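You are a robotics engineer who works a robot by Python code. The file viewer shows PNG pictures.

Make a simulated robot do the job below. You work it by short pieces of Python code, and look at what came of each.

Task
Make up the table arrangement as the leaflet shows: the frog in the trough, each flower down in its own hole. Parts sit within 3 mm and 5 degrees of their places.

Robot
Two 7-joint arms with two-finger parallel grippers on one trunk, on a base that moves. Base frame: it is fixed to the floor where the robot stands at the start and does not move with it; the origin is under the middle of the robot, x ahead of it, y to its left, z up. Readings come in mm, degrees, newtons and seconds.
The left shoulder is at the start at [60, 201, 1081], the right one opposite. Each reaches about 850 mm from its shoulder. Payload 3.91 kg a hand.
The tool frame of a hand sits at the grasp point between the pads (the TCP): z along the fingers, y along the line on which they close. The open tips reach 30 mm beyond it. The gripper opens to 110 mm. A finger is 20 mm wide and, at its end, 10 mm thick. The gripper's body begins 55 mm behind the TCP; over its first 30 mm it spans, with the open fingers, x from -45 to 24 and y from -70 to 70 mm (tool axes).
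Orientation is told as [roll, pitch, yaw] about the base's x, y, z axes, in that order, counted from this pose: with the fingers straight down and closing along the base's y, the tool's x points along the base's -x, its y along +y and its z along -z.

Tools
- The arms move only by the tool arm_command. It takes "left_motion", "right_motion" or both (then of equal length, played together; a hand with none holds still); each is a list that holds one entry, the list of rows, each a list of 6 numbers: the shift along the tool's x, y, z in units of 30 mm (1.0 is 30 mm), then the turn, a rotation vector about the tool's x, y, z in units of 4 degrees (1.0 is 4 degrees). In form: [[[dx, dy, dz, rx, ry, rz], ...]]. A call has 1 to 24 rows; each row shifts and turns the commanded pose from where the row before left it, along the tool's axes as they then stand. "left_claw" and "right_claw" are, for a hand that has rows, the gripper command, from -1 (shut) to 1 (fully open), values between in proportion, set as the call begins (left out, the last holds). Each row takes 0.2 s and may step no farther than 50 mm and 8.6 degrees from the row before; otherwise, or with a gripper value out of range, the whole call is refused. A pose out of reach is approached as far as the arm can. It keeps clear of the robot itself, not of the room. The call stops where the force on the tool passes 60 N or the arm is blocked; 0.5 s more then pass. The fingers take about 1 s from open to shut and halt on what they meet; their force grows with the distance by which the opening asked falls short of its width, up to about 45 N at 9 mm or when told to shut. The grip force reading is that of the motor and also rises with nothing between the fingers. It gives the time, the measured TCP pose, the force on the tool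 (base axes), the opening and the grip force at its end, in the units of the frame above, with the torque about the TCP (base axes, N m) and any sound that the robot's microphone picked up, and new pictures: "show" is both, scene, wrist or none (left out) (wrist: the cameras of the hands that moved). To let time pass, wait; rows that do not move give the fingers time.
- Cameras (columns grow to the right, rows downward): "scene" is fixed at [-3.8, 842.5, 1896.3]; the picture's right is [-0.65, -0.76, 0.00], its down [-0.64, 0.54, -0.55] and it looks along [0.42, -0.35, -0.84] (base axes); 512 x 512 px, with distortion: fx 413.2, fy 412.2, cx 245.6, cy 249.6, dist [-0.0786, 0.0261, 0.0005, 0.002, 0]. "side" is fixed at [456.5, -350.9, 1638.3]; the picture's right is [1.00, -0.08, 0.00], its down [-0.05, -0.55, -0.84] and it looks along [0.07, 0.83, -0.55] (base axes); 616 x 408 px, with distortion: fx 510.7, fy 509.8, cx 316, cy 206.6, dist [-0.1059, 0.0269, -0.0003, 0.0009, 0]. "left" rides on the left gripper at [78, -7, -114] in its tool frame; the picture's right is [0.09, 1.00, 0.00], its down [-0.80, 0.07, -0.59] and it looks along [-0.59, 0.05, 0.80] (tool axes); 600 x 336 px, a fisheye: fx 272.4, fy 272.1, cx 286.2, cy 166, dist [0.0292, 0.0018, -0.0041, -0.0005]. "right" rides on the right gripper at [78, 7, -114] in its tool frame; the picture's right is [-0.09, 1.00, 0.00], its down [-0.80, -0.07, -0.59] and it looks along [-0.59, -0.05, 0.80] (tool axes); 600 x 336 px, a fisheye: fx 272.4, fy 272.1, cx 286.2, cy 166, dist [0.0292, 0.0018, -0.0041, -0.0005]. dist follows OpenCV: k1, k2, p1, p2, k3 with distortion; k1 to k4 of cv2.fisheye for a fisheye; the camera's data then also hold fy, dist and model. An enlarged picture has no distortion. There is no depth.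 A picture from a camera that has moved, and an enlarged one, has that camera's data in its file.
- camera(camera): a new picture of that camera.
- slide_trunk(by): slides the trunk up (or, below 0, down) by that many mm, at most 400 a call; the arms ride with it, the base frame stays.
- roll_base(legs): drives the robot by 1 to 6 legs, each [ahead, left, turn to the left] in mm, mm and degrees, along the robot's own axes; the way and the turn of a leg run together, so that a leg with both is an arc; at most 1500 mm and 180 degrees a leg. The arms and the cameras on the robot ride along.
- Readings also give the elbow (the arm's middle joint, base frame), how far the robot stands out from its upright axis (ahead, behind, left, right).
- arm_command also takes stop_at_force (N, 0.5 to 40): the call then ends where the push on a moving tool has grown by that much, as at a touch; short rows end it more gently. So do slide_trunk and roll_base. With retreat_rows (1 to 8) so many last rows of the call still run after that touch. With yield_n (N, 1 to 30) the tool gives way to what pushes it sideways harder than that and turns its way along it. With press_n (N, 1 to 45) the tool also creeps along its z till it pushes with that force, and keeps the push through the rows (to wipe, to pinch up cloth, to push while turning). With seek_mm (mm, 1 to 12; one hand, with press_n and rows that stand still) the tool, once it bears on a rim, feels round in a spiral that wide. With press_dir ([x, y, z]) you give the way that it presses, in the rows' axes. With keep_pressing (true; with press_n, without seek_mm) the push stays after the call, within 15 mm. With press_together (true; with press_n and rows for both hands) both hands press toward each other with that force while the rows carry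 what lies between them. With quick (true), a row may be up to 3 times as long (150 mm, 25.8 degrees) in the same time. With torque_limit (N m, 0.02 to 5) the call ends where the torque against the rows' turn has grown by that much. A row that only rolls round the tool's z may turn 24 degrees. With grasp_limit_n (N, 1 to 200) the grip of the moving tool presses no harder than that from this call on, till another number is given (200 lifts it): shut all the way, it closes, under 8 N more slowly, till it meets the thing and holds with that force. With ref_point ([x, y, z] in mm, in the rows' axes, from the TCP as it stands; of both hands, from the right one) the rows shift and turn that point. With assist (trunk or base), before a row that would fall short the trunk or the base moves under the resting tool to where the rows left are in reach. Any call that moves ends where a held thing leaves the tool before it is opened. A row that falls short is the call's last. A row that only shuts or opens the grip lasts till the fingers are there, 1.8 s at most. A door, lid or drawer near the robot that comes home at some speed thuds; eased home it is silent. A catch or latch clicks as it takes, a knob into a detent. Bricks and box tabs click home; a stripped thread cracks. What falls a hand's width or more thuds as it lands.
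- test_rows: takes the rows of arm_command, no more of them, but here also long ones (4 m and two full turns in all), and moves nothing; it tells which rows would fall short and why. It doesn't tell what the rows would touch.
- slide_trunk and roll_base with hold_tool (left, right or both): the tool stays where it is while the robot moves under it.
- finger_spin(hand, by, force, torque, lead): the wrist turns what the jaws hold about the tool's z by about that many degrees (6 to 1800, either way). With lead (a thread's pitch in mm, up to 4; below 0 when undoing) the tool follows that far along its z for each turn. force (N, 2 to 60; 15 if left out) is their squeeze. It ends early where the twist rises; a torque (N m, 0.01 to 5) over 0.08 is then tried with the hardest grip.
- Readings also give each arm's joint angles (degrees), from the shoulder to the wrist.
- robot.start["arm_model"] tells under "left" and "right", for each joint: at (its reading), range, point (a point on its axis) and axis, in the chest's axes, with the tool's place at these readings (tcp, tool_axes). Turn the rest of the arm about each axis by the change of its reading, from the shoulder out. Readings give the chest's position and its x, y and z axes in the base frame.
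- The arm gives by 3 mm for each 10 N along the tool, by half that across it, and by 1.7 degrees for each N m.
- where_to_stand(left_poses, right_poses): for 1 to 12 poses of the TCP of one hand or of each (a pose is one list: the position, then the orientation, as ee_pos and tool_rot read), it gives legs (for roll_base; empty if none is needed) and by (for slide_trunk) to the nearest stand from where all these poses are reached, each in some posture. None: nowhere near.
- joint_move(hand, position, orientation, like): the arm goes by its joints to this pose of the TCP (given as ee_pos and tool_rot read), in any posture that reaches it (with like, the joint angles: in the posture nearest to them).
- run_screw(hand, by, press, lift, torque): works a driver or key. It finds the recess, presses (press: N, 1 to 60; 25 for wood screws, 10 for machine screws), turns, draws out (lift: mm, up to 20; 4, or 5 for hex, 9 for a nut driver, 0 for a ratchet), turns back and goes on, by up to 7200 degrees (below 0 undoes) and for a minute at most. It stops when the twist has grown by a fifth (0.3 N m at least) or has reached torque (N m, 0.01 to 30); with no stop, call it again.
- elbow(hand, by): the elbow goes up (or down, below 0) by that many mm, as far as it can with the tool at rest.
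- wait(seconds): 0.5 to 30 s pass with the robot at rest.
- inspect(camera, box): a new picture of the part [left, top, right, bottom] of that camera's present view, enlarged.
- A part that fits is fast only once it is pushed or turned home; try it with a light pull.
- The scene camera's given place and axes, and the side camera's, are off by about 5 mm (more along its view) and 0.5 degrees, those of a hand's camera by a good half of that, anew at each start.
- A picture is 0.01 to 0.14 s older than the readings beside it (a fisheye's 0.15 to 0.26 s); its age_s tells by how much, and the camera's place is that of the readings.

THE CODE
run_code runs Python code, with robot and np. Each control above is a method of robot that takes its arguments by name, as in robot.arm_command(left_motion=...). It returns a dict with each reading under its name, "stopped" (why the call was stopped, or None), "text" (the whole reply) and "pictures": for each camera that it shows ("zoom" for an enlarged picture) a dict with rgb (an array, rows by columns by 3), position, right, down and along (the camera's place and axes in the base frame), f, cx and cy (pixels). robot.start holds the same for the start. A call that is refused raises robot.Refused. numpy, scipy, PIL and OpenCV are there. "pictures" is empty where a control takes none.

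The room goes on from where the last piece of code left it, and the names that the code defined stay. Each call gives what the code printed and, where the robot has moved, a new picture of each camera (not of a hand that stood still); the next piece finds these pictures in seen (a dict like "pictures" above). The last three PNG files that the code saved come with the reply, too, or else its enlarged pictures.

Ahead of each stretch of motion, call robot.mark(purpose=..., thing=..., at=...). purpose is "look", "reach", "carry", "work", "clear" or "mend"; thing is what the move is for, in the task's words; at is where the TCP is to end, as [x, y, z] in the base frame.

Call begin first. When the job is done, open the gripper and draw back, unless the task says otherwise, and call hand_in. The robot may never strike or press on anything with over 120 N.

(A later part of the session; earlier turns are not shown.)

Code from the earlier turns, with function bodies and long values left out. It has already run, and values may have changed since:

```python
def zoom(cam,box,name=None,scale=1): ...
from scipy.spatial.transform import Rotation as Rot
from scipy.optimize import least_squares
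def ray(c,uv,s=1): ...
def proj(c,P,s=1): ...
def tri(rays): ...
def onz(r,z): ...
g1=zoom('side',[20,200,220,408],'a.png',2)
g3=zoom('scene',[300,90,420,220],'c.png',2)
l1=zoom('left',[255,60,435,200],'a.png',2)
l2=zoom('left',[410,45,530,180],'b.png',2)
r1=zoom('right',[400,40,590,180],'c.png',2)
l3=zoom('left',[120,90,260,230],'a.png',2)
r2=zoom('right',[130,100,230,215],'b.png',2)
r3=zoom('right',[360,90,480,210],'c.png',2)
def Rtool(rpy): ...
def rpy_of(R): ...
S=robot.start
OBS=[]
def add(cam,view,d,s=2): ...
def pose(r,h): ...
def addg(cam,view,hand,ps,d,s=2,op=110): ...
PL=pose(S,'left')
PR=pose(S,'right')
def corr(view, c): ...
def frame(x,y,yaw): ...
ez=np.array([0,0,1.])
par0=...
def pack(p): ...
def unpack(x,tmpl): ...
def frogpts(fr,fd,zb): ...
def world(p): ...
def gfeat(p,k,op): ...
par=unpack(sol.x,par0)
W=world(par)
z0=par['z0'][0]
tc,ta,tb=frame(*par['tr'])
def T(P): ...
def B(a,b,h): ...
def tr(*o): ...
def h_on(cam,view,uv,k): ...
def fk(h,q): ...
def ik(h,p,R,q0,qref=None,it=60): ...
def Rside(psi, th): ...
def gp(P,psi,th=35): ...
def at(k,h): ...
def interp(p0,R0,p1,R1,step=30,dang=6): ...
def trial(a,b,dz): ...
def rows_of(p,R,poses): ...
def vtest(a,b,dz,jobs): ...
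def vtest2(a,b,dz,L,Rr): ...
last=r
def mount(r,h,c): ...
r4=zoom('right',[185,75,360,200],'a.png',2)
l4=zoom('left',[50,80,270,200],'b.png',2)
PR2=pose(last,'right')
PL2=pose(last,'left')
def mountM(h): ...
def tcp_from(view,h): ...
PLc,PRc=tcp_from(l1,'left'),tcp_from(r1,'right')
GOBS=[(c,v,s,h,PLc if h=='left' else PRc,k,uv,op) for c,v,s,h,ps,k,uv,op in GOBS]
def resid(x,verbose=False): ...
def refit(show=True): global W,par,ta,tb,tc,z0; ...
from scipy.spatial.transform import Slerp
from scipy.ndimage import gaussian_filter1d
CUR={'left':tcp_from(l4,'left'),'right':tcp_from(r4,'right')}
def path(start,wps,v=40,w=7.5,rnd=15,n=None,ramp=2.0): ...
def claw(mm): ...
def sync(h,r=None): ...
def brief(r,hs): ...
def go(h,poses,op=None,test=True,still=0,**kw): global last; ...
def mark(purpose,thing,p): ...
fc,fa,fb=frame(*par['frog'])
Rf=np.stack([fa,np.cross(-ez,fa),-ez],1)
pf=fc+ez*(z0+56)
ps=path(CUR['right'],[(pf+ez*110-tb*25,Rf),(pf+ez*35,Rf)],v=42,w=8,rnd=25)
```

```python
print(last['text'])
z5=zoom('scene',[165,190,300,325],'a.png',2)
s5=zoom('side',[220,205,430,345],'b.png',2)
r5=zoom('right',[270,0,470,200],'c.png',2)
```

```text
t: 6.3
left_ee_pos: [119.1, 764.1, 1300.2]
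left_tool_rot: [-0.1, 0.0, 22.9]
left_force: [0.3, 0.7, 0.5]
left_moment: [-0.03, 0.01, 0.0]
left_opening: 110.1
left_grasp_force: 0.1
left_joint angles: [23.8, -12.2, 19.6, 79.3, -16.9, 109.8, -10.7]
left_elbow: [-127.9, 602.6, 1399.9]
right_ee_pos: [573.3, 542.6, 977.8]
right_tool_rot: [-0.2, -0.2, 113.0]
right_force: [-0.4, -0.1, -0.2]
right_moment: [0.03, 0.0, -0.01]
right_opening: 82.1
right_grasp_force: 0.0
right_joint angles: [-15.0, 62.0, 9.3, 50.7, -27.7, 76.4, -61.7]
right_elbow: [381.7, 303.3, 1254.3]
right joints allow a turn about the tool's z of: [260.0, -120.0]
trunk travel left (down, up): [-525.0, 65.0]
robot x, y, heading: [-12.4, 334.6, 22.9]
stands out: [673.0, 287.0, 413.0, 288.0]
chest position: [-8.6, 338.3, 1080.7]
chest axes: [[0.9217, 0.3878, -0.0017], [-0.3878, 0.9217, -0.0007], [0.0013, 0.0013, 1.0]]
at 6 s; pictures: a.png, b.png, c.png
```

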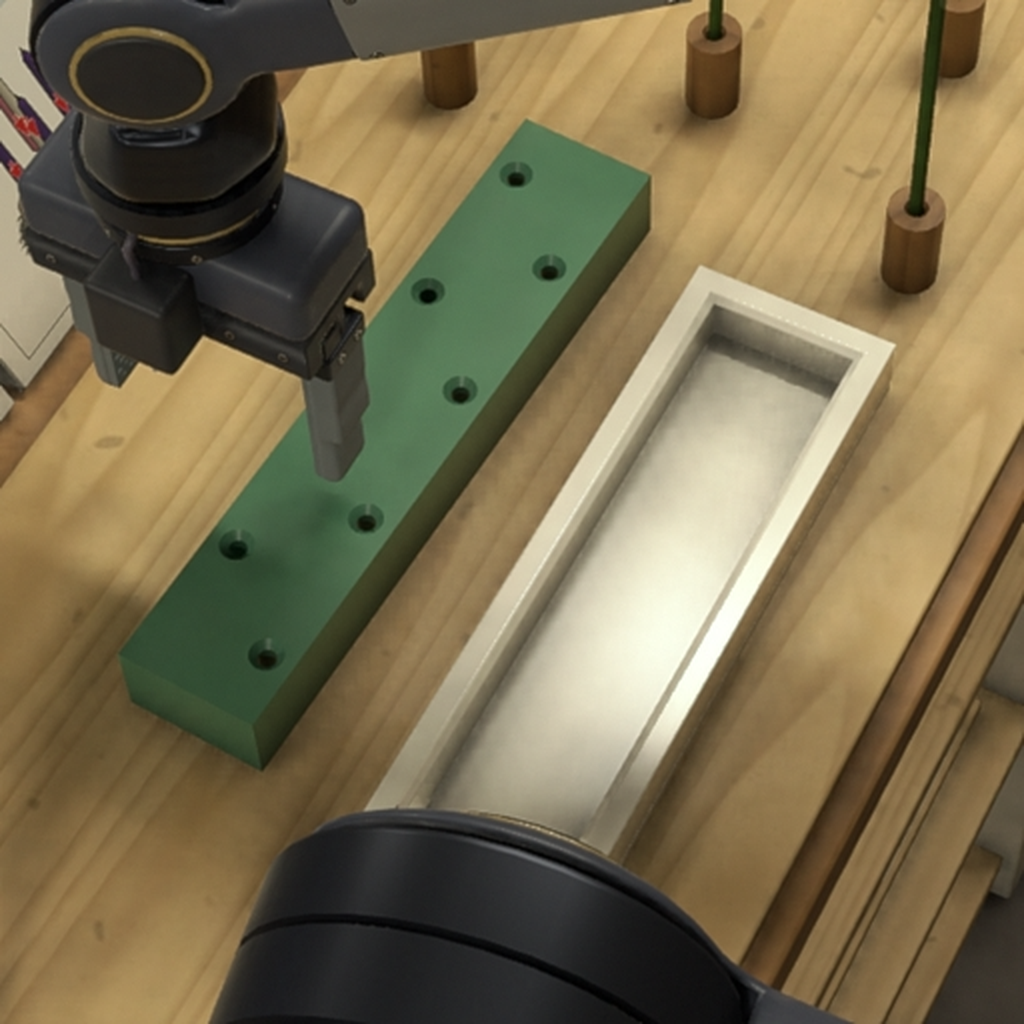

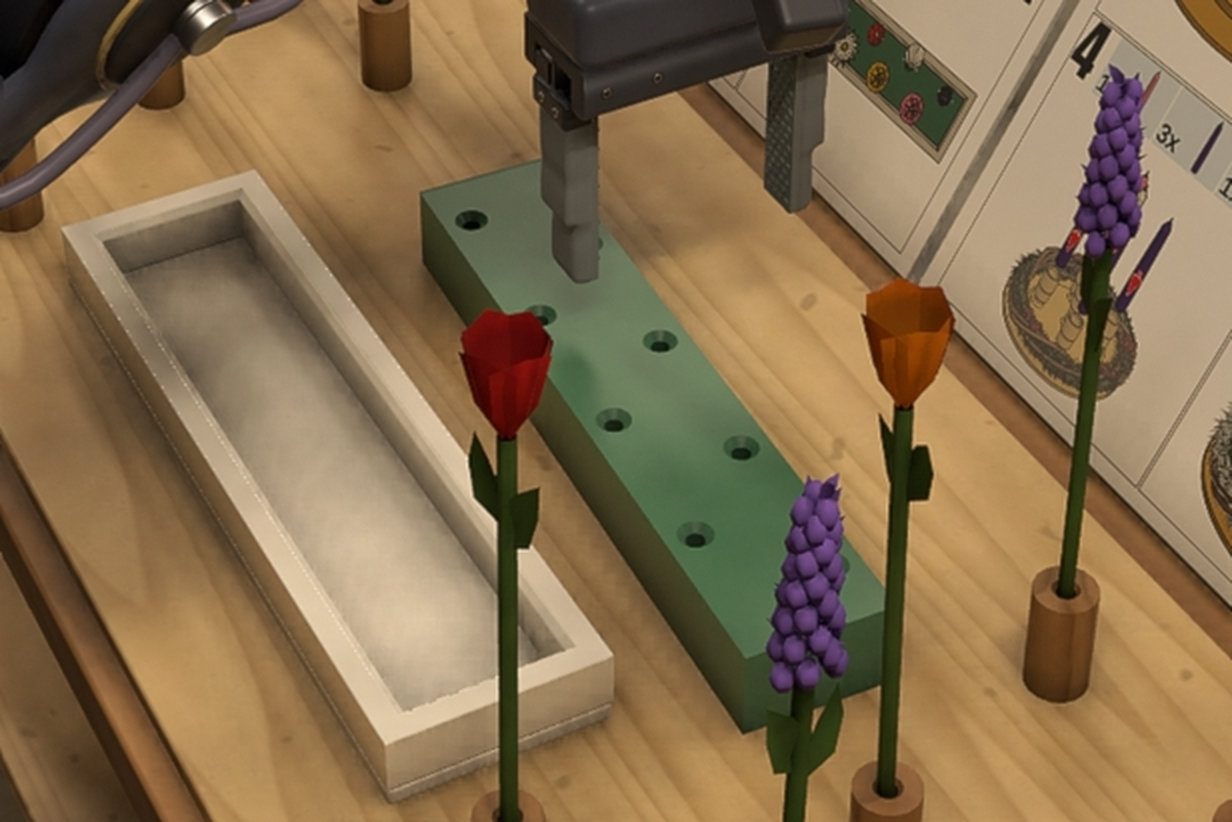

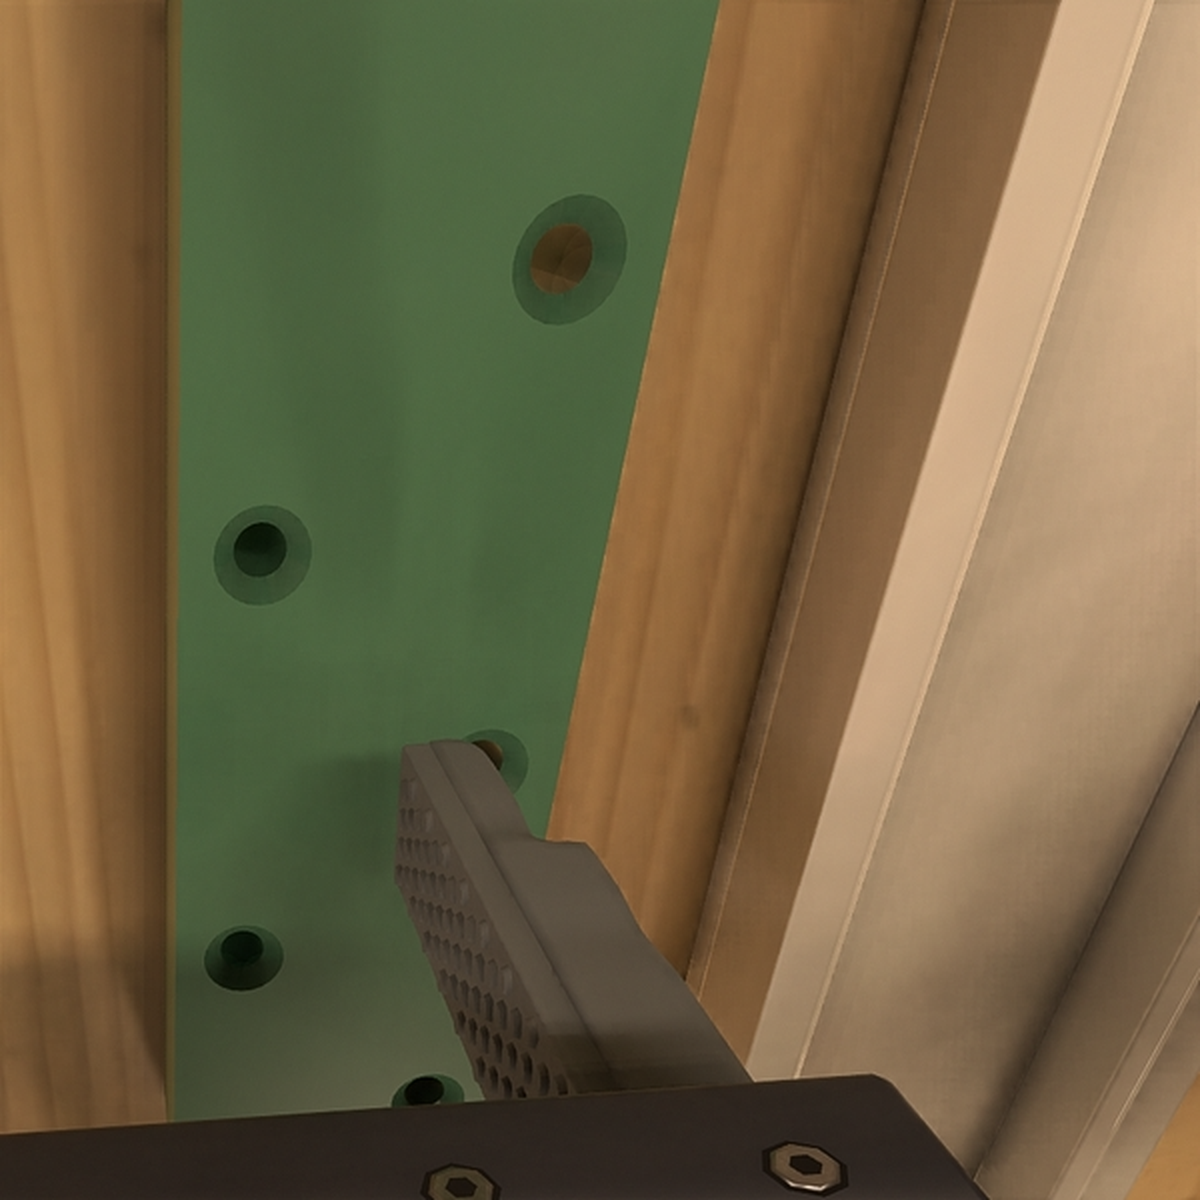

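```python
par0['frog2']=np.array([545.,495,20]);
_world0=world
def world(p):
    P=_world0(p)
    for k,v in frogpts(p['frog2'],p['fd'],p['z0'][0]).items(): P[k+'_2']=v
    if 'frog3' in p:
        for k,v in frogpts(p['frog3'][:3],p['fd'],p['z0'][0]+p['frog3'][3]).items(): P[k+'_3']=v
    return P
def suf(d,s): return {k+s:v for k,v in d.items()}
add('scene',z5,suf({'fBR':(527,119),'fFR':(650,176),'fFL':(253,725),'fBL':(119,657),'fFLb':(262,770),'hB4':(515,173),'hB3':(428,291),'hB1':(235,544),'hF4':(549,267),'hF3':(460,389),'hF2':(366,518),'hF1':(266,653)},'_2'))
add('side',s5,suf({'fFL':(420,193),'fFR':(745,657),'fFRb':(744,733),'hF1':(471,219),'hF3':(613,419),'hF4':(695,534),'hB2':(660,340),'hB3':(741,447)},'_2'))
add('right',r5,suf({'hF4':(570,259),'hB3':(263,555),'hB2':(244,958)},'_2'))
PR3=tcp_from(r5,'right')
addg('right',r5,'right',PR3,{'scr+o+':(805,1166),'scr+i+':(461,1187),'tip++':(401,746),'tip-+':(394,884)},op=82.1)
addg('side',s5,'right',PR3,{'scr+o+':(606,93),'scr+i+':(657,78)},op=82.1)
addg('scene',z5,'right',PR3,{'scr-o+':(283,358),'scr-i+':(231,336),'scr-o-':(51,258)},op=82.1)
refit()
print(T(frame(*par['frog2'])[0]+ez*z0))
for k,uv in (('tBR',(702,265)),('tFR',(894,346)),('redtul',(914,208))): print(k,proj(corr(z5,par['scene']),W[k],2)[0]-uv)
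```

```text
scene tFL [-3.7  2.6]
side tFRb [-4.   2.8]
scene daisy [-0.8 -4.7]
scene tFLb [1.  3.2]
left tFLb [-3.2 -1.5]
left tFRb [-4.2  0.7]
right tFR [0.9 3.3]
right hF4_2 [ 16.  -49.1]
right hB3_2 [ -1.  -26.6]
right hB2_2 [-0.5 -5.8]
left tip++ [-24.2  20.3]
left tip-+ [-30.   21.2]
left tip-- [-2.8  4.5]
left scr+o- [-0.7 -9.1]
right tip+- [  3.7 -19.1]
right tip-- [ 1.  -4.3]
right scr+i- [  0.1 -17.2]
right tip++ [-12.8  13.6]
right tip-+ [-20.7  25. ]
right scr+o+ [-0.6 12.9]
right scr+i+ [2.1 4.6]
scene scr+o+ [-0.4 -3.6]
scene scr+o- [1.3 3.2]
left scr+o- [ 0.2 -5.6]
right scr+i- [ -1.2 -13.8]
right tip-- [-0.2 -4.5]
right scr+o+ [0.3 8.9]
right scr+i+ [0.8 5.3]
right tip++ [-5.9  6.9]
right tip-+ [-10.4   2.7]
side scr+o+ [ 77.7 105.9]
side scr+i+ [ 79.8 104.5]
scene scr-o+ [  82.4 -100.8]
scene scr-i+ [  83.7 -101.3]
scene scr-o- [ 94.4 -98.2]
scene [23.62, 25.68, -8.42, -0.22, -1.2, -1.18] [2.28, 1.94, 1.14, 0.09, 0.12, 0.08]
side [-14.92, -16.12, 39.37, 0.23, -1.57, -0.45] [1.45, 1.21, 1.92, 0.06, 0.09, 0.08]
left [22.36, -22.17, -18.2, -0.28, 0.9, -1.12] [0.98, 1.14, 0.87, 0.11, 0.05, 0.05]
right [23.77, -17.05, -18.11, -0.03, 0.52, -0.75] [1.03, 1.08, 0.76, 0.12, 0.07, 0.06]
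z0 [903.21] [0.94]
frog [532.99, 563.38, 24.21] [1.53, 0.88, 0.08]
fd [277.27, 56.28, 34.16, 64.39, 34.03] [0.36, 0.28, 0.3, 0.11, 0.23]
tr [395.3, 501.76, 24.19] [1.36, 0.81, 0.08]
td [302.93, 81.54, 27.29] [0.37, 0.31, 0.42]
hh [39.6] [0.36]
daisyC [235.82, 772.27, 1023.97] [1.43, 0.68, 0.94]
g [10.08, 29.72, 26.53, 44.13, 24.1, -66.3] [0.21, 0.3, 0.58, 0.39, 0.23, 0.73]
dL [24.19, 19.58, -0.14] [1.2, 0.95, 0.26]
dR [20.61, 27.37, 0.16] [1.02, 1.09, 0.27]
pinkA [270.56, 670.69] [1.4, 0.74]
daisy [235.28, 772.78] [1.49, 0.7]
redrose [324.43, 753.99] [1.52, 0.69]
pinkB [369.05, 833.36] [1.66, 0.72]
yellow [423.18, 760.4] [1.65, 0.77]
redtul [457.01, 304.01] [1.28, 1.02]
lavA [527.61, 218.23] [1.33, 1.19]
orange [572.56, 308.26] [1.44, 1.16]
lavB [643.34, 388.52] [1.6, 1.17]
calla [678.51, 286.57] [1.58, 1.37]
frog2 [512.45, 510.33, 21.33] [1.46, 0.89, 0.11]
[ 40.2 110.4   0. ]
tBR [-2.7  1. ]
tFR [-0.  -0.7]
redtul [ 2.6 -0.6]
at 6 s; pictures: none, as the robot has not moved
```

```python
OBS=[o for o in OBS if o[1] is not r5]
add('right',r5,suf({'hF3':(570,259),'hB2':(263,555),'hB1':(244,958)},'_2'))
par={k:v.copy() for k,v in par0.items()}
refit()
print(T(frame(*par['frog2'])[0]+ez*z0))
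for k,uv in (('tBR',(702,265)),('tFR',(894,346)),('redtul',(914,208))): print(k,proj(corr(z5,par['scene']),W[k],2)[0]-uv)
```

```text
scene tFL [-3.6  2.4]
scene daisy [-0.6 -4.4]
scene tFLb [0.9 3.6]
side tBRb [ 3.4 -0. ]
left tFLb [-4.1 -1.6]
left tFRb [-4.9  0.3]
left tip-+ [-3.1  0.5]
right tip-+ [-4.1  5.8]
right tip-+ [-2.6 -6.9]
side scr+i+ [ 3.1 -2.7]
scene scr-o+ [-0.  -4.9]
scene scr-i+ [-1.1 -5.8]
scene scr-o- [ 0.7 -4.6]
scene [2.61, -0.26, 0.81, -0.17, -0.31, -0.14] [1.44, 1.21, 0.83, 0.07, 0.08, 0.05]
side [-0.75, 0.98, 4.14, 0.15, -0.26, 0.21] [0.95, 0.89, 1.05, 0.05, 0.05, 0.06]
left [1.65, -3.57, -1.98, -0.15, 0.07, -0.08] [0.24, 0.62, 0.46, 0.07, 0.03, 0.03]
right [-0.12, 1.69, -2.65, 0.32, -0.3, 0.19] [0.26, 0.56, 0.43, 0.07, 0.04, 0.03]
z0 [889.89] [0.58]
frog [570.18, 540.05, 22.91] [0.38, 0.34, 0.06]
fd [282.87, 57.35, 35.07, 65.86, 35.01] [0.28, 0.26, 0.28, 0.1, 0.18]
tr [428.28, 480.27, 22.86] [0.36, 0.31, 0.06]
td [309.21, 83.07, 28.28] [0.29, 0.3, 0.39]
hh [40.61] [0.35]
daisyC [272.12, 760.3, 1013.3] [0.48, 0.49, 0.65]
g [9.58, 29.73, 22.52, 45.71, 25.06, -62.7] [0.09, 0.3, 0.35, 0.27, 0.16, 0.46]
dL [0.71, 0.0, -0.15] [0.51, 0.19, 0.25]
dR [0.76, -0.13, 0.17] [0.44, 0.21, 0.27]
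pinkA [305.01, 655.65] [0.44, 0.48]
daisy [271.47, 760.72] [0.53, 0.52]
redrose [361.98, 739.37] [0.48, 0.44]
pinkB [409.44, 819.23] [0.57, 0.53]
yellow [462.83, 743.54] [0.54, 0.48]
redtul [486.67, 277.19] [0.42, 0.39]
lavA [556.4, 188.03] [0.55, 0.5]
orange [604.49, 278.8] [0.55, 0.48]
lavB [678.65, 358.95] [0.63, 0.54]
calla [712.31, 253.84] [0.72, 0.74]
frog2 [547.92, 485.81, 19.93] [0.31, 0.32, 0.09]
[ 41.4 112.4   0. ]
tBR [-2.4  1.1]
tFR [-0.  -0.5]
redtul [2.2 0.2]
at 6 s; pictures: none, as the robot has not moved
```

```python
def avgpose(a,b):
    return (a[0]+b[0])/2,Rot.from_matrix([a[1],b[1]]).mean().as_matrix()
STOP={'L1':('left',avgpose(tcp_from(l1,'left'),PL)),'R1':('right',avgpose(tcp_from(r1,'right'),PR)),
      'L2':('left',avgpose(tcp_from(l4,'left'),PL2)),'R2':('right',avgpose(tcp_from(r4,'right'),PR2)),
      'R3':('right',avgpose(tcp_from(r5,'right'),pose(last,'right')))}
VS={id(l1):'L1',id(l2):'L1',id(l3):'L1',id(r1):'R1',id(r2):'R1',id(r3):'R1',id(l4):'L2',id(r4):'R2',id(r5):'R3',id(g3):'L1',id(g1):'R1',id(z5):'R3',id(s5):'R3'}
for k in STOP: par0['s'+k]=np.zeros(6)
for k in('dL','dR'): par0.pop(k,None)
def stoppose(p,k):
    (P,R)=STOP[k][1];c=p['s'+k];return P+c[:3],Rot.from_rotvec(np.radians(c[3:])).as_matrix()@R
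def handview(view,h,ps,p=None):
    p=p or par;m,M=mountM(h);v=dict(view);v['position']=ps[0]+ps[1]@m;v['right'],v['down'],v['along']=(ps[1]@M).T
    return corr(v,p[h])
def resid(x,verbose=False):
    p=unpack(x,par0);P=world(p);r=[];cache={};SP={k:stoppose(p,k) for k in STOP}
    def cv(cam,view):
        if id(view) not in cache:
            cache[id(view)]=corr(view,p[cam]) if cam in('scene','side') else handview(view,cam,SP[VS[id(view)]],p)
        return cache[id(view)]
    for cam,view,s,k,uv in OBS:
        e=(proj(cv(cam,view),P[k],s)[0]-uv);r+=list(e/1.5)
        if verbose and np.abs(e).max()>3: print(cam,k,e)
    for cam,view,s,hand,ps,k,uv,op in GOBS:
        ps=SP[VS[id(view)]];X=ps[0]+ps[1]@gfeat(p,k,op)
        e=(proj(cv(cam,view),X,s)[0]-uv);r+=list(e/(2.5 if cam==hand else 1.5))
        if verbose and np.abs(e).max()>3: print(cam,k,e)
    for k in('scene','side'): r+=list(p[k]/np.array([4,4,7,.5,.5,.5]))
    for k in('left','right'): r+=list(p[k]/np.array([2.5,2.5,2.5,.3,.3,.3]))
    for k in STOP: r+=list(p['s'+k]/np.array([.7,.7,.7,.07,.07,.07]))
    r+=[(p['g'][1]-29.7)/0.3,(p['g'][0]-9.5)/1]
    return np.array(r)
refit()
print(T(frame(*par['frog2'])[0]+ez*z0),T(stoppose(par,'R3')[0]))
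```

```text
scene tFL [-3.5  1.9]
scene daisy [-0.7 -4.5]
scene tFLb [1.2 3.3]
left tFLb [-4.1 -1.2]
left tFRb [-4.5  0.1]
right tip-+ [-1.9  4.3]
right tip-+ [-1.6 -7.7]
scene [4.2, -0.16, 0.89, -0.13, -0.39, -0.05] [1.45, 1.27, 1.29, 0.07, 0.08, 0.07]
side [-0.34, 0.54, 3.3, 0.13, -0.24, 0.24] [1.16, 1.13, 1.54, 0.06, 0.06, 0.08]
left [1.5, -3.22, -1.07, -0.2, 0.06, -0.05] [0.2, 0.3, 0.37, 0.08, 0.07, 0.07]
right [0.28, 2.16, -2.16, 0.23, -0.4, 0.23] [0.12, 0.31, 0.33, 0.09, 0.05, 0.05]
z0 [890.15] [0.85]
frog [571.01, 539.54, 22.86] [0.65, 0.57, 0.08]
fd [282.91, 57.45, 34.97, 65.79, 34.93] [0.44, 0.27, 0.29, 0.13, 0.18]
tr [428.9, 479.91, 22.82] [0.55, 0.53, 0.08]
td [309.05, 83.09, 28.35] [0.5, 0.31, 0.39]
hh [40.58] [0.36]
daisyC [272.71, 760.09, 1013.44] [0.62, 0.71, 0.8]
g [9.54, 29.72, 22.39, 45.79, 25.13, -62.39] [0.09, 0.3, 0.27, 0.2, 0.12, 0.41]
pinkA [305.68, 655.41] [0.6, 0.67]
daisy [272.22, 760.46] [0.68, 0.76]
redrose [362.74, 739.1] [0.65, 0.7]
pinkB [410.34, 818.91] [0.76, 0.81]
yellow [463.64, 743.23] [0.73, 0.74]
redtul [487.15, 276.92] [0.65, 0.63]
lavA [556.99, 187.48] [0.82, 0.78]
orange [605.18, 278.25] [0.83, 0.72]
lavB [679.47, 358.33] [0.91, 0.75]
calla [713.02, 253.2] [1.01, 0.93]
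frog2 [548.78, 485.42, 19.88] [0.6, 0.54, 0.1]
sL1 [-0.49, 0.33, -0.08, -0.0, 0.01, 0.06] [0.58, 0.61, 0.53, 0.06, 0.06, 0.08]
sR1 [0.26, 1.37, 0.03, 0.04, 0.0, 0.0] [0.61, 0.95, 0.59, 0.06, 0.06, 0.06]
sL2 [-0.11, -0.45, 0.42, -0.05, -0.01, -0.11] [0.6, 0.71, 0.75, 0.07, 0.06, 0.09]
sR2 [0.25, -0.23, -0.1, -0.01, -0.0, -0.04] [0.56, 0.59, 0.56, 0.06, 0.06, 0.06]
sR3 [0.09, -0.29, -0.18, -0.06, -0.04, 0.01] [0.61, 0.54, 0.59, 0.1, 0.08, 0.07]
[ 41.4 112.6   0. ] [ -2.4 157.   88.5]
at 6 s; pictures: none, as the robot has not moved
```

```python
def sync(h,r):
    v=robot.camera(camera=h)['pictures'][h]
    CUR[h]=avgpose(tcp_from(v,h),pose(r,h));return v
def go(h,poses,op=None,test=True,still=0,frm=None,**kw):
    global last
    rows=rows_of(*(frm or CUR[h]),poses)+[[0.]*6]*still
    if test and poses:
        t=robot.test_rows(**{h+'_motion':[rows]})['text']
        if 'every row is in reach' not in t: raise RuntimeError(t)
    a={h+'_motion':[rows]}
    if op is not None: a[h+'_claw']=claw(op)
    r=robot.arm_command(**a,**kw);last=r;sync(h,r);brief(r,[h])
    if poses:
        e=CUR[h][0]-poses[-1][0];print('   off aim (a,b,h)',np.array([e@ta,e@tb,e[2]]).round(2).tolist(),'deg',np.degrees(Rot.from_matrix(CUR[h][1]@poses[-1][1].T).as_rotvec()).round(2).tolist())
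    return r
CUR['right']=stoppose(par,'R3')
fc,fa,fb=frame(*par['frog2'])
Rf=np.stack([fa,np.cross(-ez,fa),-ez],1);pf=fc+ez*(z0+56)
mark('reach','frog',pf)
ps=path(CUR['right'],[(pf+ez*25,Rf),(pf,Rf)],v=20,rnd=6)
print([T(p).round().tolist() for p,R in ps])
r=go('right',ps)
z6=zoom('scene',[180,205,250,275],'a.png',2)
s6=zoom('side',[280,215,390,305],'b.png',2)
r6=zoom('right',[170,0,430,220],'c.png',2)
```

```text
[[4.0, 151.0, 88.0], [15.0, 139.0, 85.0], [27.0, 127.0, 83.0], [39.0, 115.0, 80.0], [41.0, 113.0, 64.0], [41.0, 113.0, 56.0]]
right t 7.9 stop None T [ 42.7 110.6  56.1] rpy [0.03, 0.01, 109.7] | read [ 44.1 110.4  56.2] F [-0.7, 0.5, 0.1] M [0.0, 0.0, 0.01] open 82.1 0.0 
   q [-10.7, 53.4, 7.5, 71.3, -28.4, 64.3, -56.9] elbow [ 183. -136.  399.] trunk [-525.0, 65.0]
    ["right joints allow a turn about the tool's z of: [270.0, -130.0]"]
   off aim (a,b,h) [1.24, -2.05, 0.1] deg [-0.02, 0.02, -0.18]
at 8 s; pictures: scene, right, side, a.png, b.png, c.png
```

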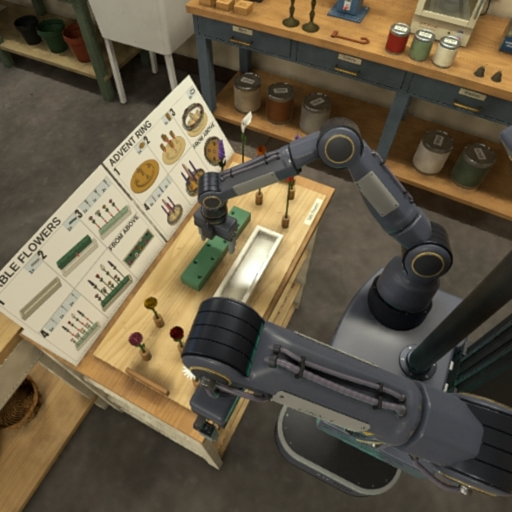

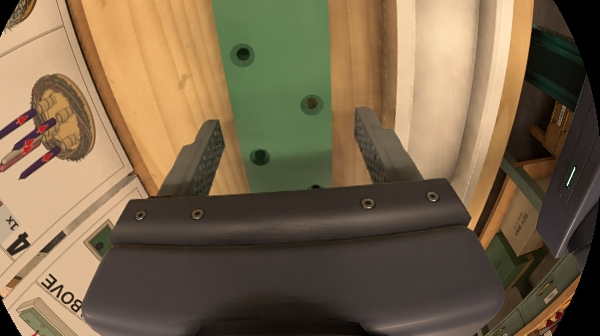

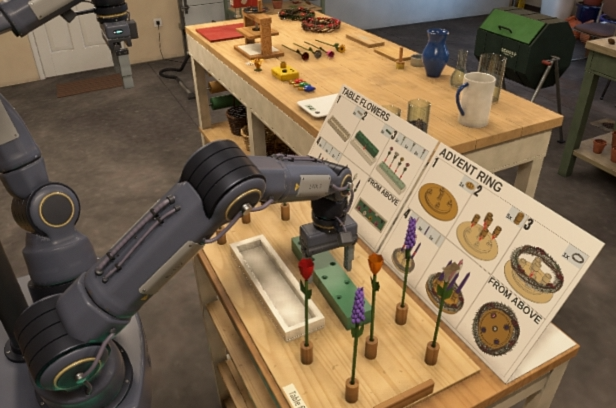

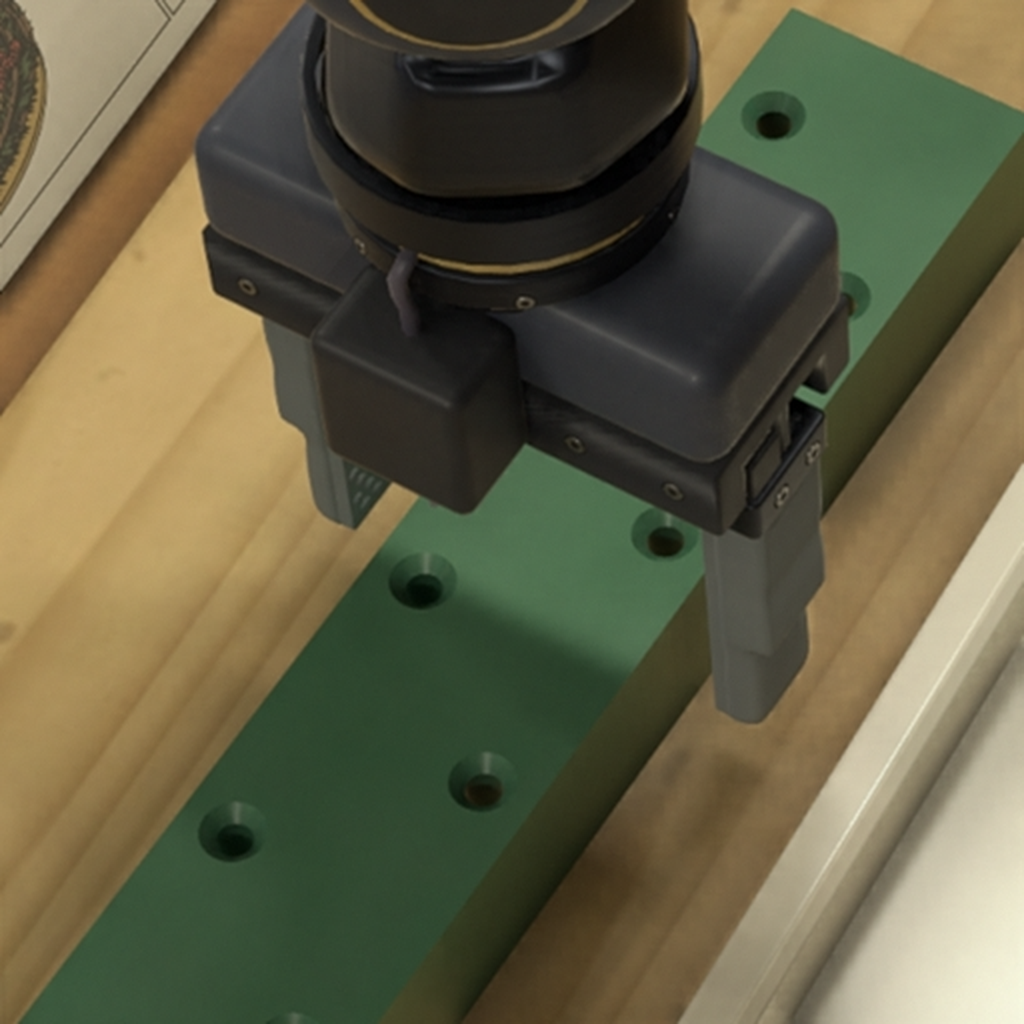

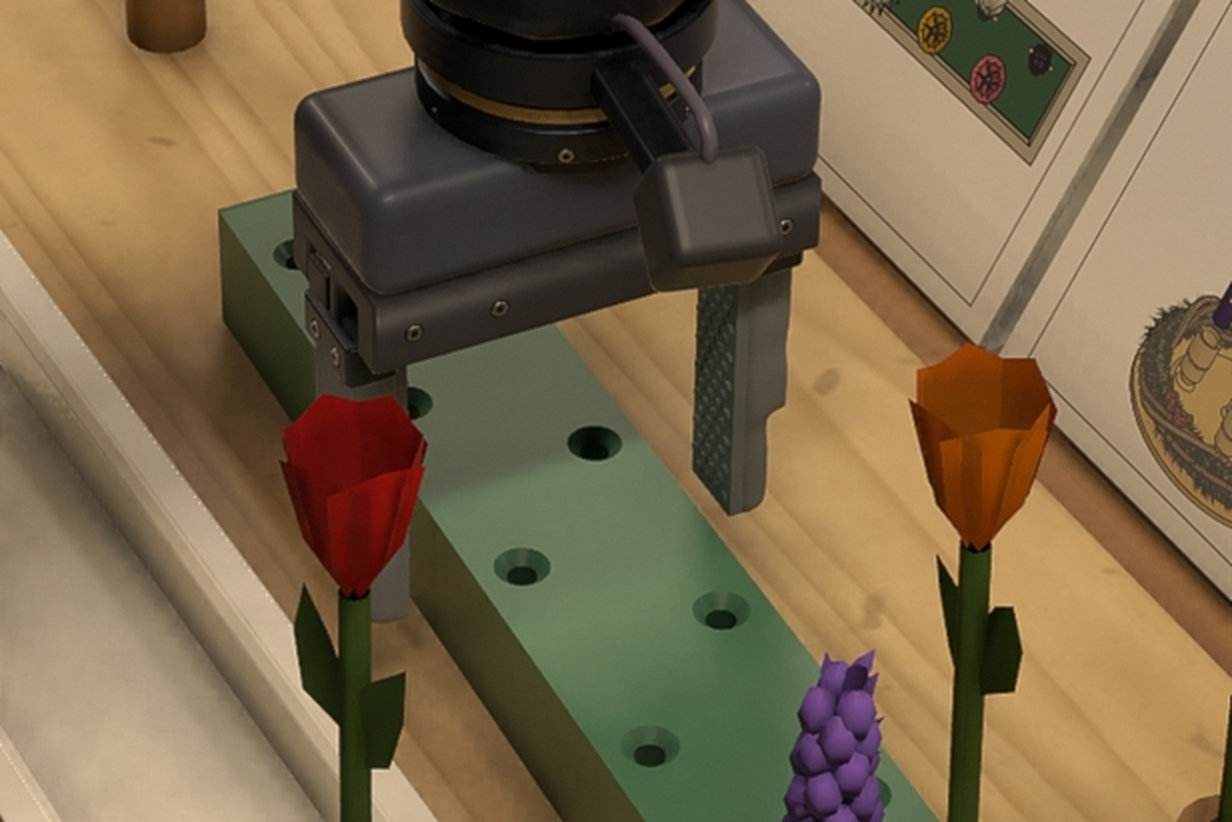

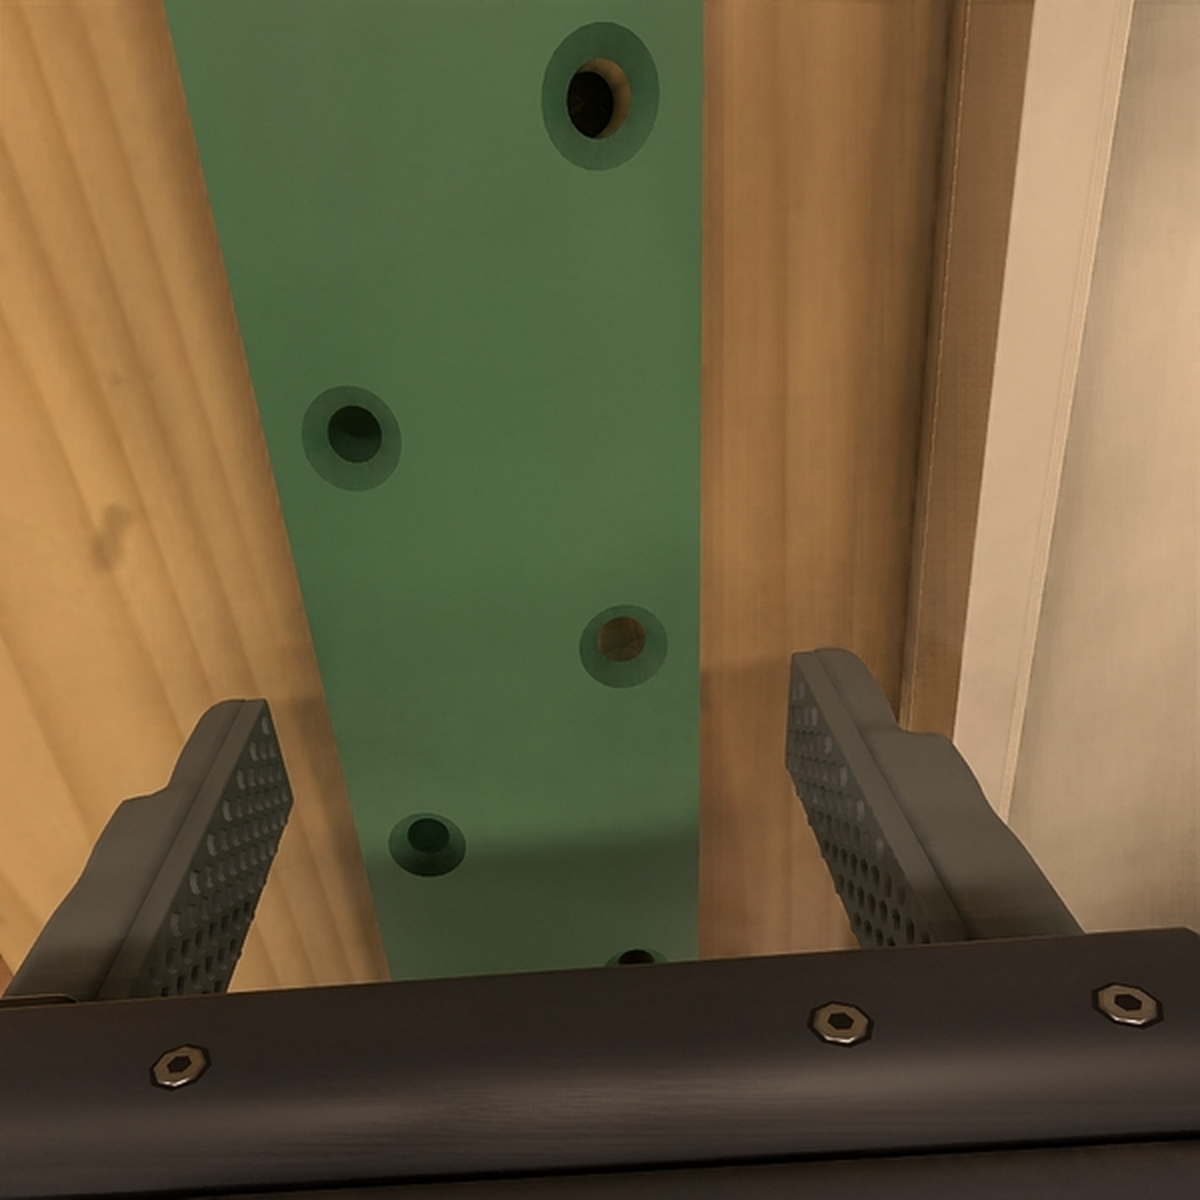

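```python
def newstop(name,h,*views):
    STOP[name]=(h,CUR[h]);par0['s'+name]=np.zeros(6)
    for v in views: VS[id(v)]=name
newstop('R4','right',z6,s6,r6)
add('right',r6,suf({'hF4':(600,96),'hB3':(352,438),'hF3':(623,646),'hB2':(427,845)},'_2'))
add('scene',z6,suf({'hB4':(773,115),'hB2':(423,579),'hF2':(483,781),'hB1':(232,830),'fBR':(793,9)},'_2'))
add('side',s6,suf({'hB2':(594,442),'hF3':(521,566),'hB3':(720,609),'hF4':(650,746),'fFL':(219,211)},'_2'))
addg('right',r6,'right',None,{'scr+i-':(180,1066),'scr+i+':(841,1023),'scr+o+':(1128,1004),'tip++':(791,655),'tip+-':(266,700),'tip--':(294,802),'tip-+':(785,762)},op=82.1)
addg('scene',z6,'right',None,{'scr-o-':(248,287),'scr-i+':(574,443),'scr-o+':(672,490)},op=82.1)
addg('side',s6,'right',None,{'scr+o+':(415,332),'scr+i+':(500,308),'scr+o-':(785,227)},op=82.1)
refit()
P4=stoppose(par,'R4');fc,fa,fb=frame(*par['frog2'])
print(T(P4[0]),'frog centre top in tool',P4[1].T@(fc+ez*(z0+35)-P4[0]),np.degrees(np.arctan2(fa@P4[1][:,1],fa@P4[1][:,0])))
hv=handview(r6,'right',P4)
print('hole', np.linalg.norm(onz(ray(hv,(302,436),2),z0+35)-onz(ray(hv,(402,440),2),z0+35)),np.linalg.norm(onz(ray(hv,(327,433),2),z0+32)-onz(ray(hv,(382,435),2),z0+32)))
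```

```text
scene tFL [-3.6  2. ]
scene daisy [-0.8 -4.5]
scene tFLb [1.1 3.3]
left tFLb [-4.1 -1.3]
left tFRb [-4.4  0. ]
scene fBL_2 [-0.6 -3.5]
right hF4_2 [  4.2 -12. ]
right hB3_2 [-4.9  2.3]
right hF3_2 [4.6 8.3]
right hB2_2 [-0.8 12.2]
right tip-+ [-1.8  4.5]
right tip-+ [-1.5 -7.6]
scene [5.12, -0.08, 1.21, -0.12, -0.44, -0.06] [1.34, 1.22, 1.26, 0.07, 0.07, 0.06]
side [-0.23, -0.15, 3.17, 0.1, -0.25, 0.22] [1.05, 1.06, 1.4, 0.05, 0.06, 0.07]
left [1.47, -3.32, -1.05, -0.22, 0.07, -0.06] [0.2, 0.29, 0.37, 0.08, 0.07, 0.07]
right [0.24, 1.99, -2.21, 0.18, -0.4, 0.23] [0.11, 0.29, 0.32, 0.08, 0.05, 0.05]
z0 [890.17] [0.74]
frog [571.01, 539.55, 22.88] [0.54, 0.5, 0.08]
fd [282.78, 57.41, 34.92, 65.73, 34.75] [0.4, 0.25, 0.28, 0.11, 0.15]
tr [428.91, 479.91, 22.84] [0.47, 0.48, 0.07]
td [308.94, 83.09, 28.34] [0.47, 0.3, 0.38]
hh [40.58] [0.35]
daisyC [272.63, 759.9, 1013.45] [0.57, 0.68, 0.75]
g [9.54, 29.72, 22.71, 45.64, 25.04, -62.57] [0.08, 0.3, 0.21, 0.14, 0.09, 0.38]
pinkA [305.65, 655.28] [0.54, 0.64]
daisy [272.17, 760.27] [0.63, 0.72]
redrose [362.67, 738.97] [0.59, 0.65]
pinkB [410.25, 818.77] [0.7, 0.75]
yellow [463.56, 743.15] [0.65, 0.68]
redtul [487.2, 276.99] [0.56, 0.57]
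lavA [557.09, 187.59] [0.72, 0.71]
orange [605.25, 278.36] [0.72, 0.65]
lavB [679.52, 358.43] [0.79, 0.68]
calla [713.14, 253.35] [0.9, 0.85]
frog2 [548.91, 485.26, 19.87] [0.49, 0.47, 0.08]
sL1 [-0.45, 0.37, -0.17, -0.01, 0.02, 0.07] [0.55, 0.61, 0.53, 0.06, 0.06, 0.08]
sR1 [-0.03, 1.51, 0.08, 0.02, 0.0, -0.0] [0.56, 0.89, 0.59, 0.05, 0.06, 0.06]
sL2 [-0.14, -0.65, 0.31, -0.05, -0.01, -0.1] [0.6, 0.78, 0.7, 0.08, 0.06, 0.09]
sR2 [0.2, -0.27, -0.42, -0.02, 0.01, -0.03] [0.54, 0.59, 0.63, 0.06, 0.06, 0.06]
sR3 [0.12, -0.46, -0.27, -0.04, -0.07, 0.02] [0.51, 0.48, 0.54, 0.08, 0.11, 0.07]
sR4 [0.32, 0.22, 0.55, 0.01, 0.04, 0.0] [0.48, 0.46, 0.59, 0.07, 0.08, 0.07]
[ 42.6 110.9  56.6] frog centre top in tool [-1.1 -1.7 21.6] -0.16951935584343486
hole 12.793962599678448 7.175211146081717
at 8 s; pictures: none, as the robot has not moved
```

```python
r7=zoom('right',[170,0,430,220],'c.png',2)
print(r6['age_s'],r7['age_s'],r6['position'],r7['position'],r6['f'],r7['f'],np.abs(r6['rgb'].astype(int)-r7['rgb']).mean())
```

```text
0.214 0.214 [ 567.   409.  1060.1] [ 567.   409.  1060.1] 508.5 508.5 0.8166666666666667
at 8 s; pictures: c.png
```

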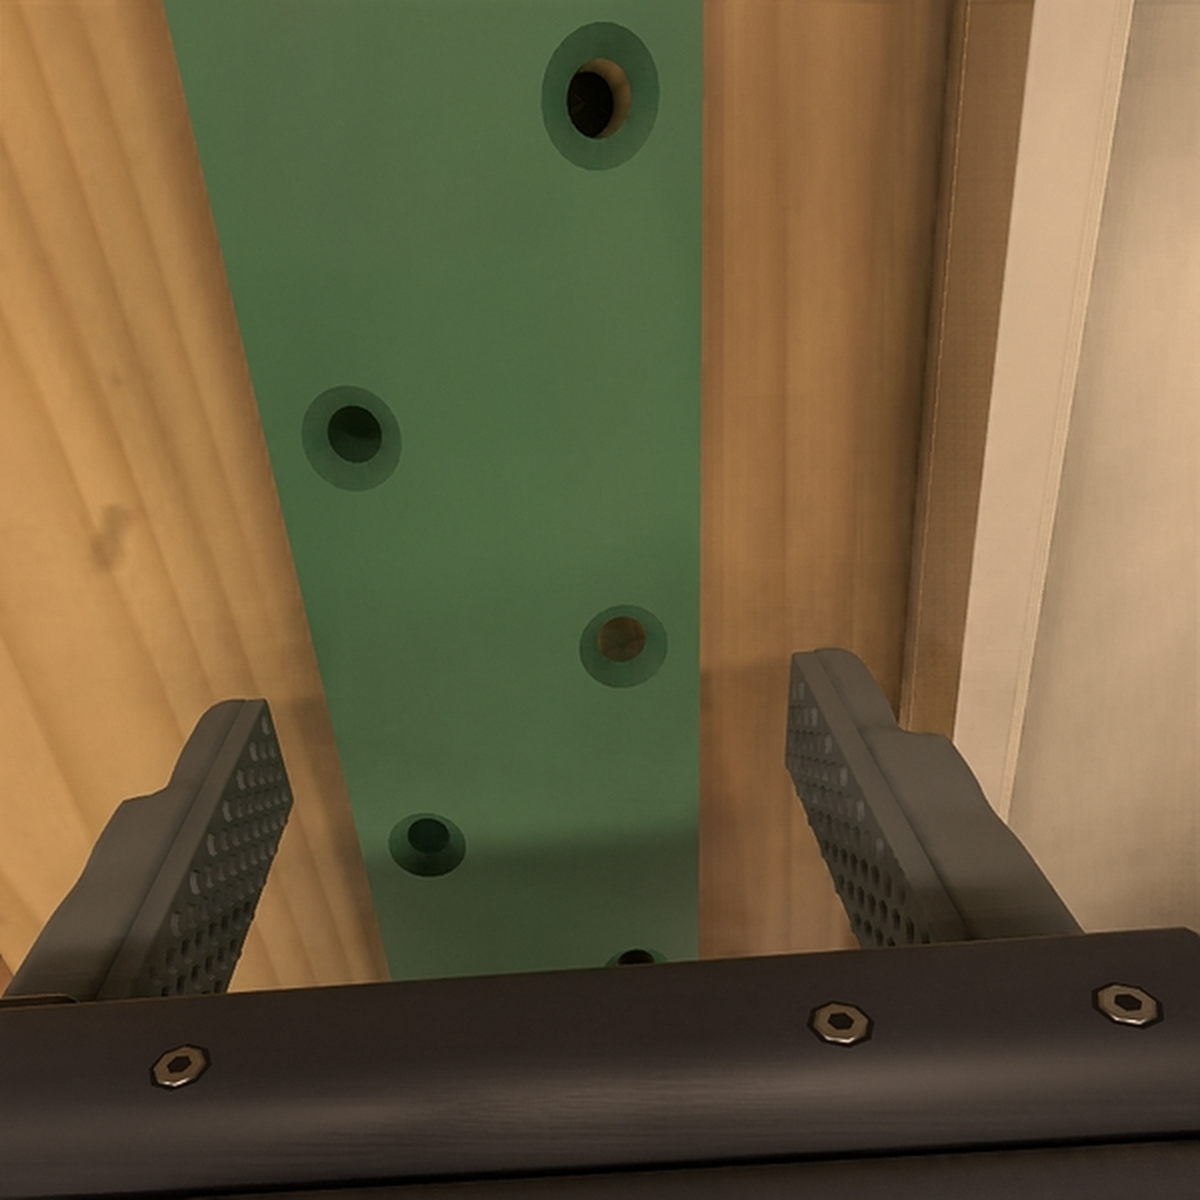

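```python
OBS=[o for o in OBS if o[1] is not r6 and o[1] is not r5]
GOBS=[o for o in GOBS if not (o[5]=='tip-+' and o[3]=='right')]
refit(False)
P4=stoppose(par,'R4');fc,fa,fb=frame(*par['frog2']);CUR['right']=P4
print(z0,T(P4[0]),'frog centre top in tool',P4[1].T@(fc+ez*(z0+35)-P4[0]))
pf=fc+ez*(z0+56);Rf=np.stack([fa,np.cross(-ez,fa),-ez],1)
r=go('right',[(pf,Rf)],op=0,still=6,grasp_limit_n=30)
r8=zoom('right',[170,0,430,220],'c.png',2)
z8=zoom('scene',[180,205,250,275],'a.png',2)
```

```text
scene tFL [-3.5  1.8]
scene daisy [-0.7 -4.9]
scene tFLb [1.1 3.2]
left tFLb [-4.1 -1.3]
left tFRb [-4.6  0.1]
scene fBL_2 [-0.6 -3.8]
889.9150735220582 [ 42.7 111.4  56.1] frog centre top in tool [-1.  -1.3 21.1]
right t 9.3 stop None T [ 42.7 112.   57.4] rpy [0.04, 0.01, 110.11] | read [ 42.2 112.5  57.8] F [1.5, 1.2, 1.4] M [0.08, 0.15, -0.06] open 58.0 27.3 
   q [-10.8, 53.5, 7.6, 71.0, -28.4, 64.5, -57.3] elbow [ 186. -136.  397.] trunk [-525.0, 65.0]
    ["right joints allow a turn about the tool's z of: [270.0, -130.0]"]
   off aim (a,b,h) [0.95, -0.69, 1.38] deg [-0.03, 0.03, 0.27]
at 9 s; pictures: scene, right, side, c.png, a.png
```

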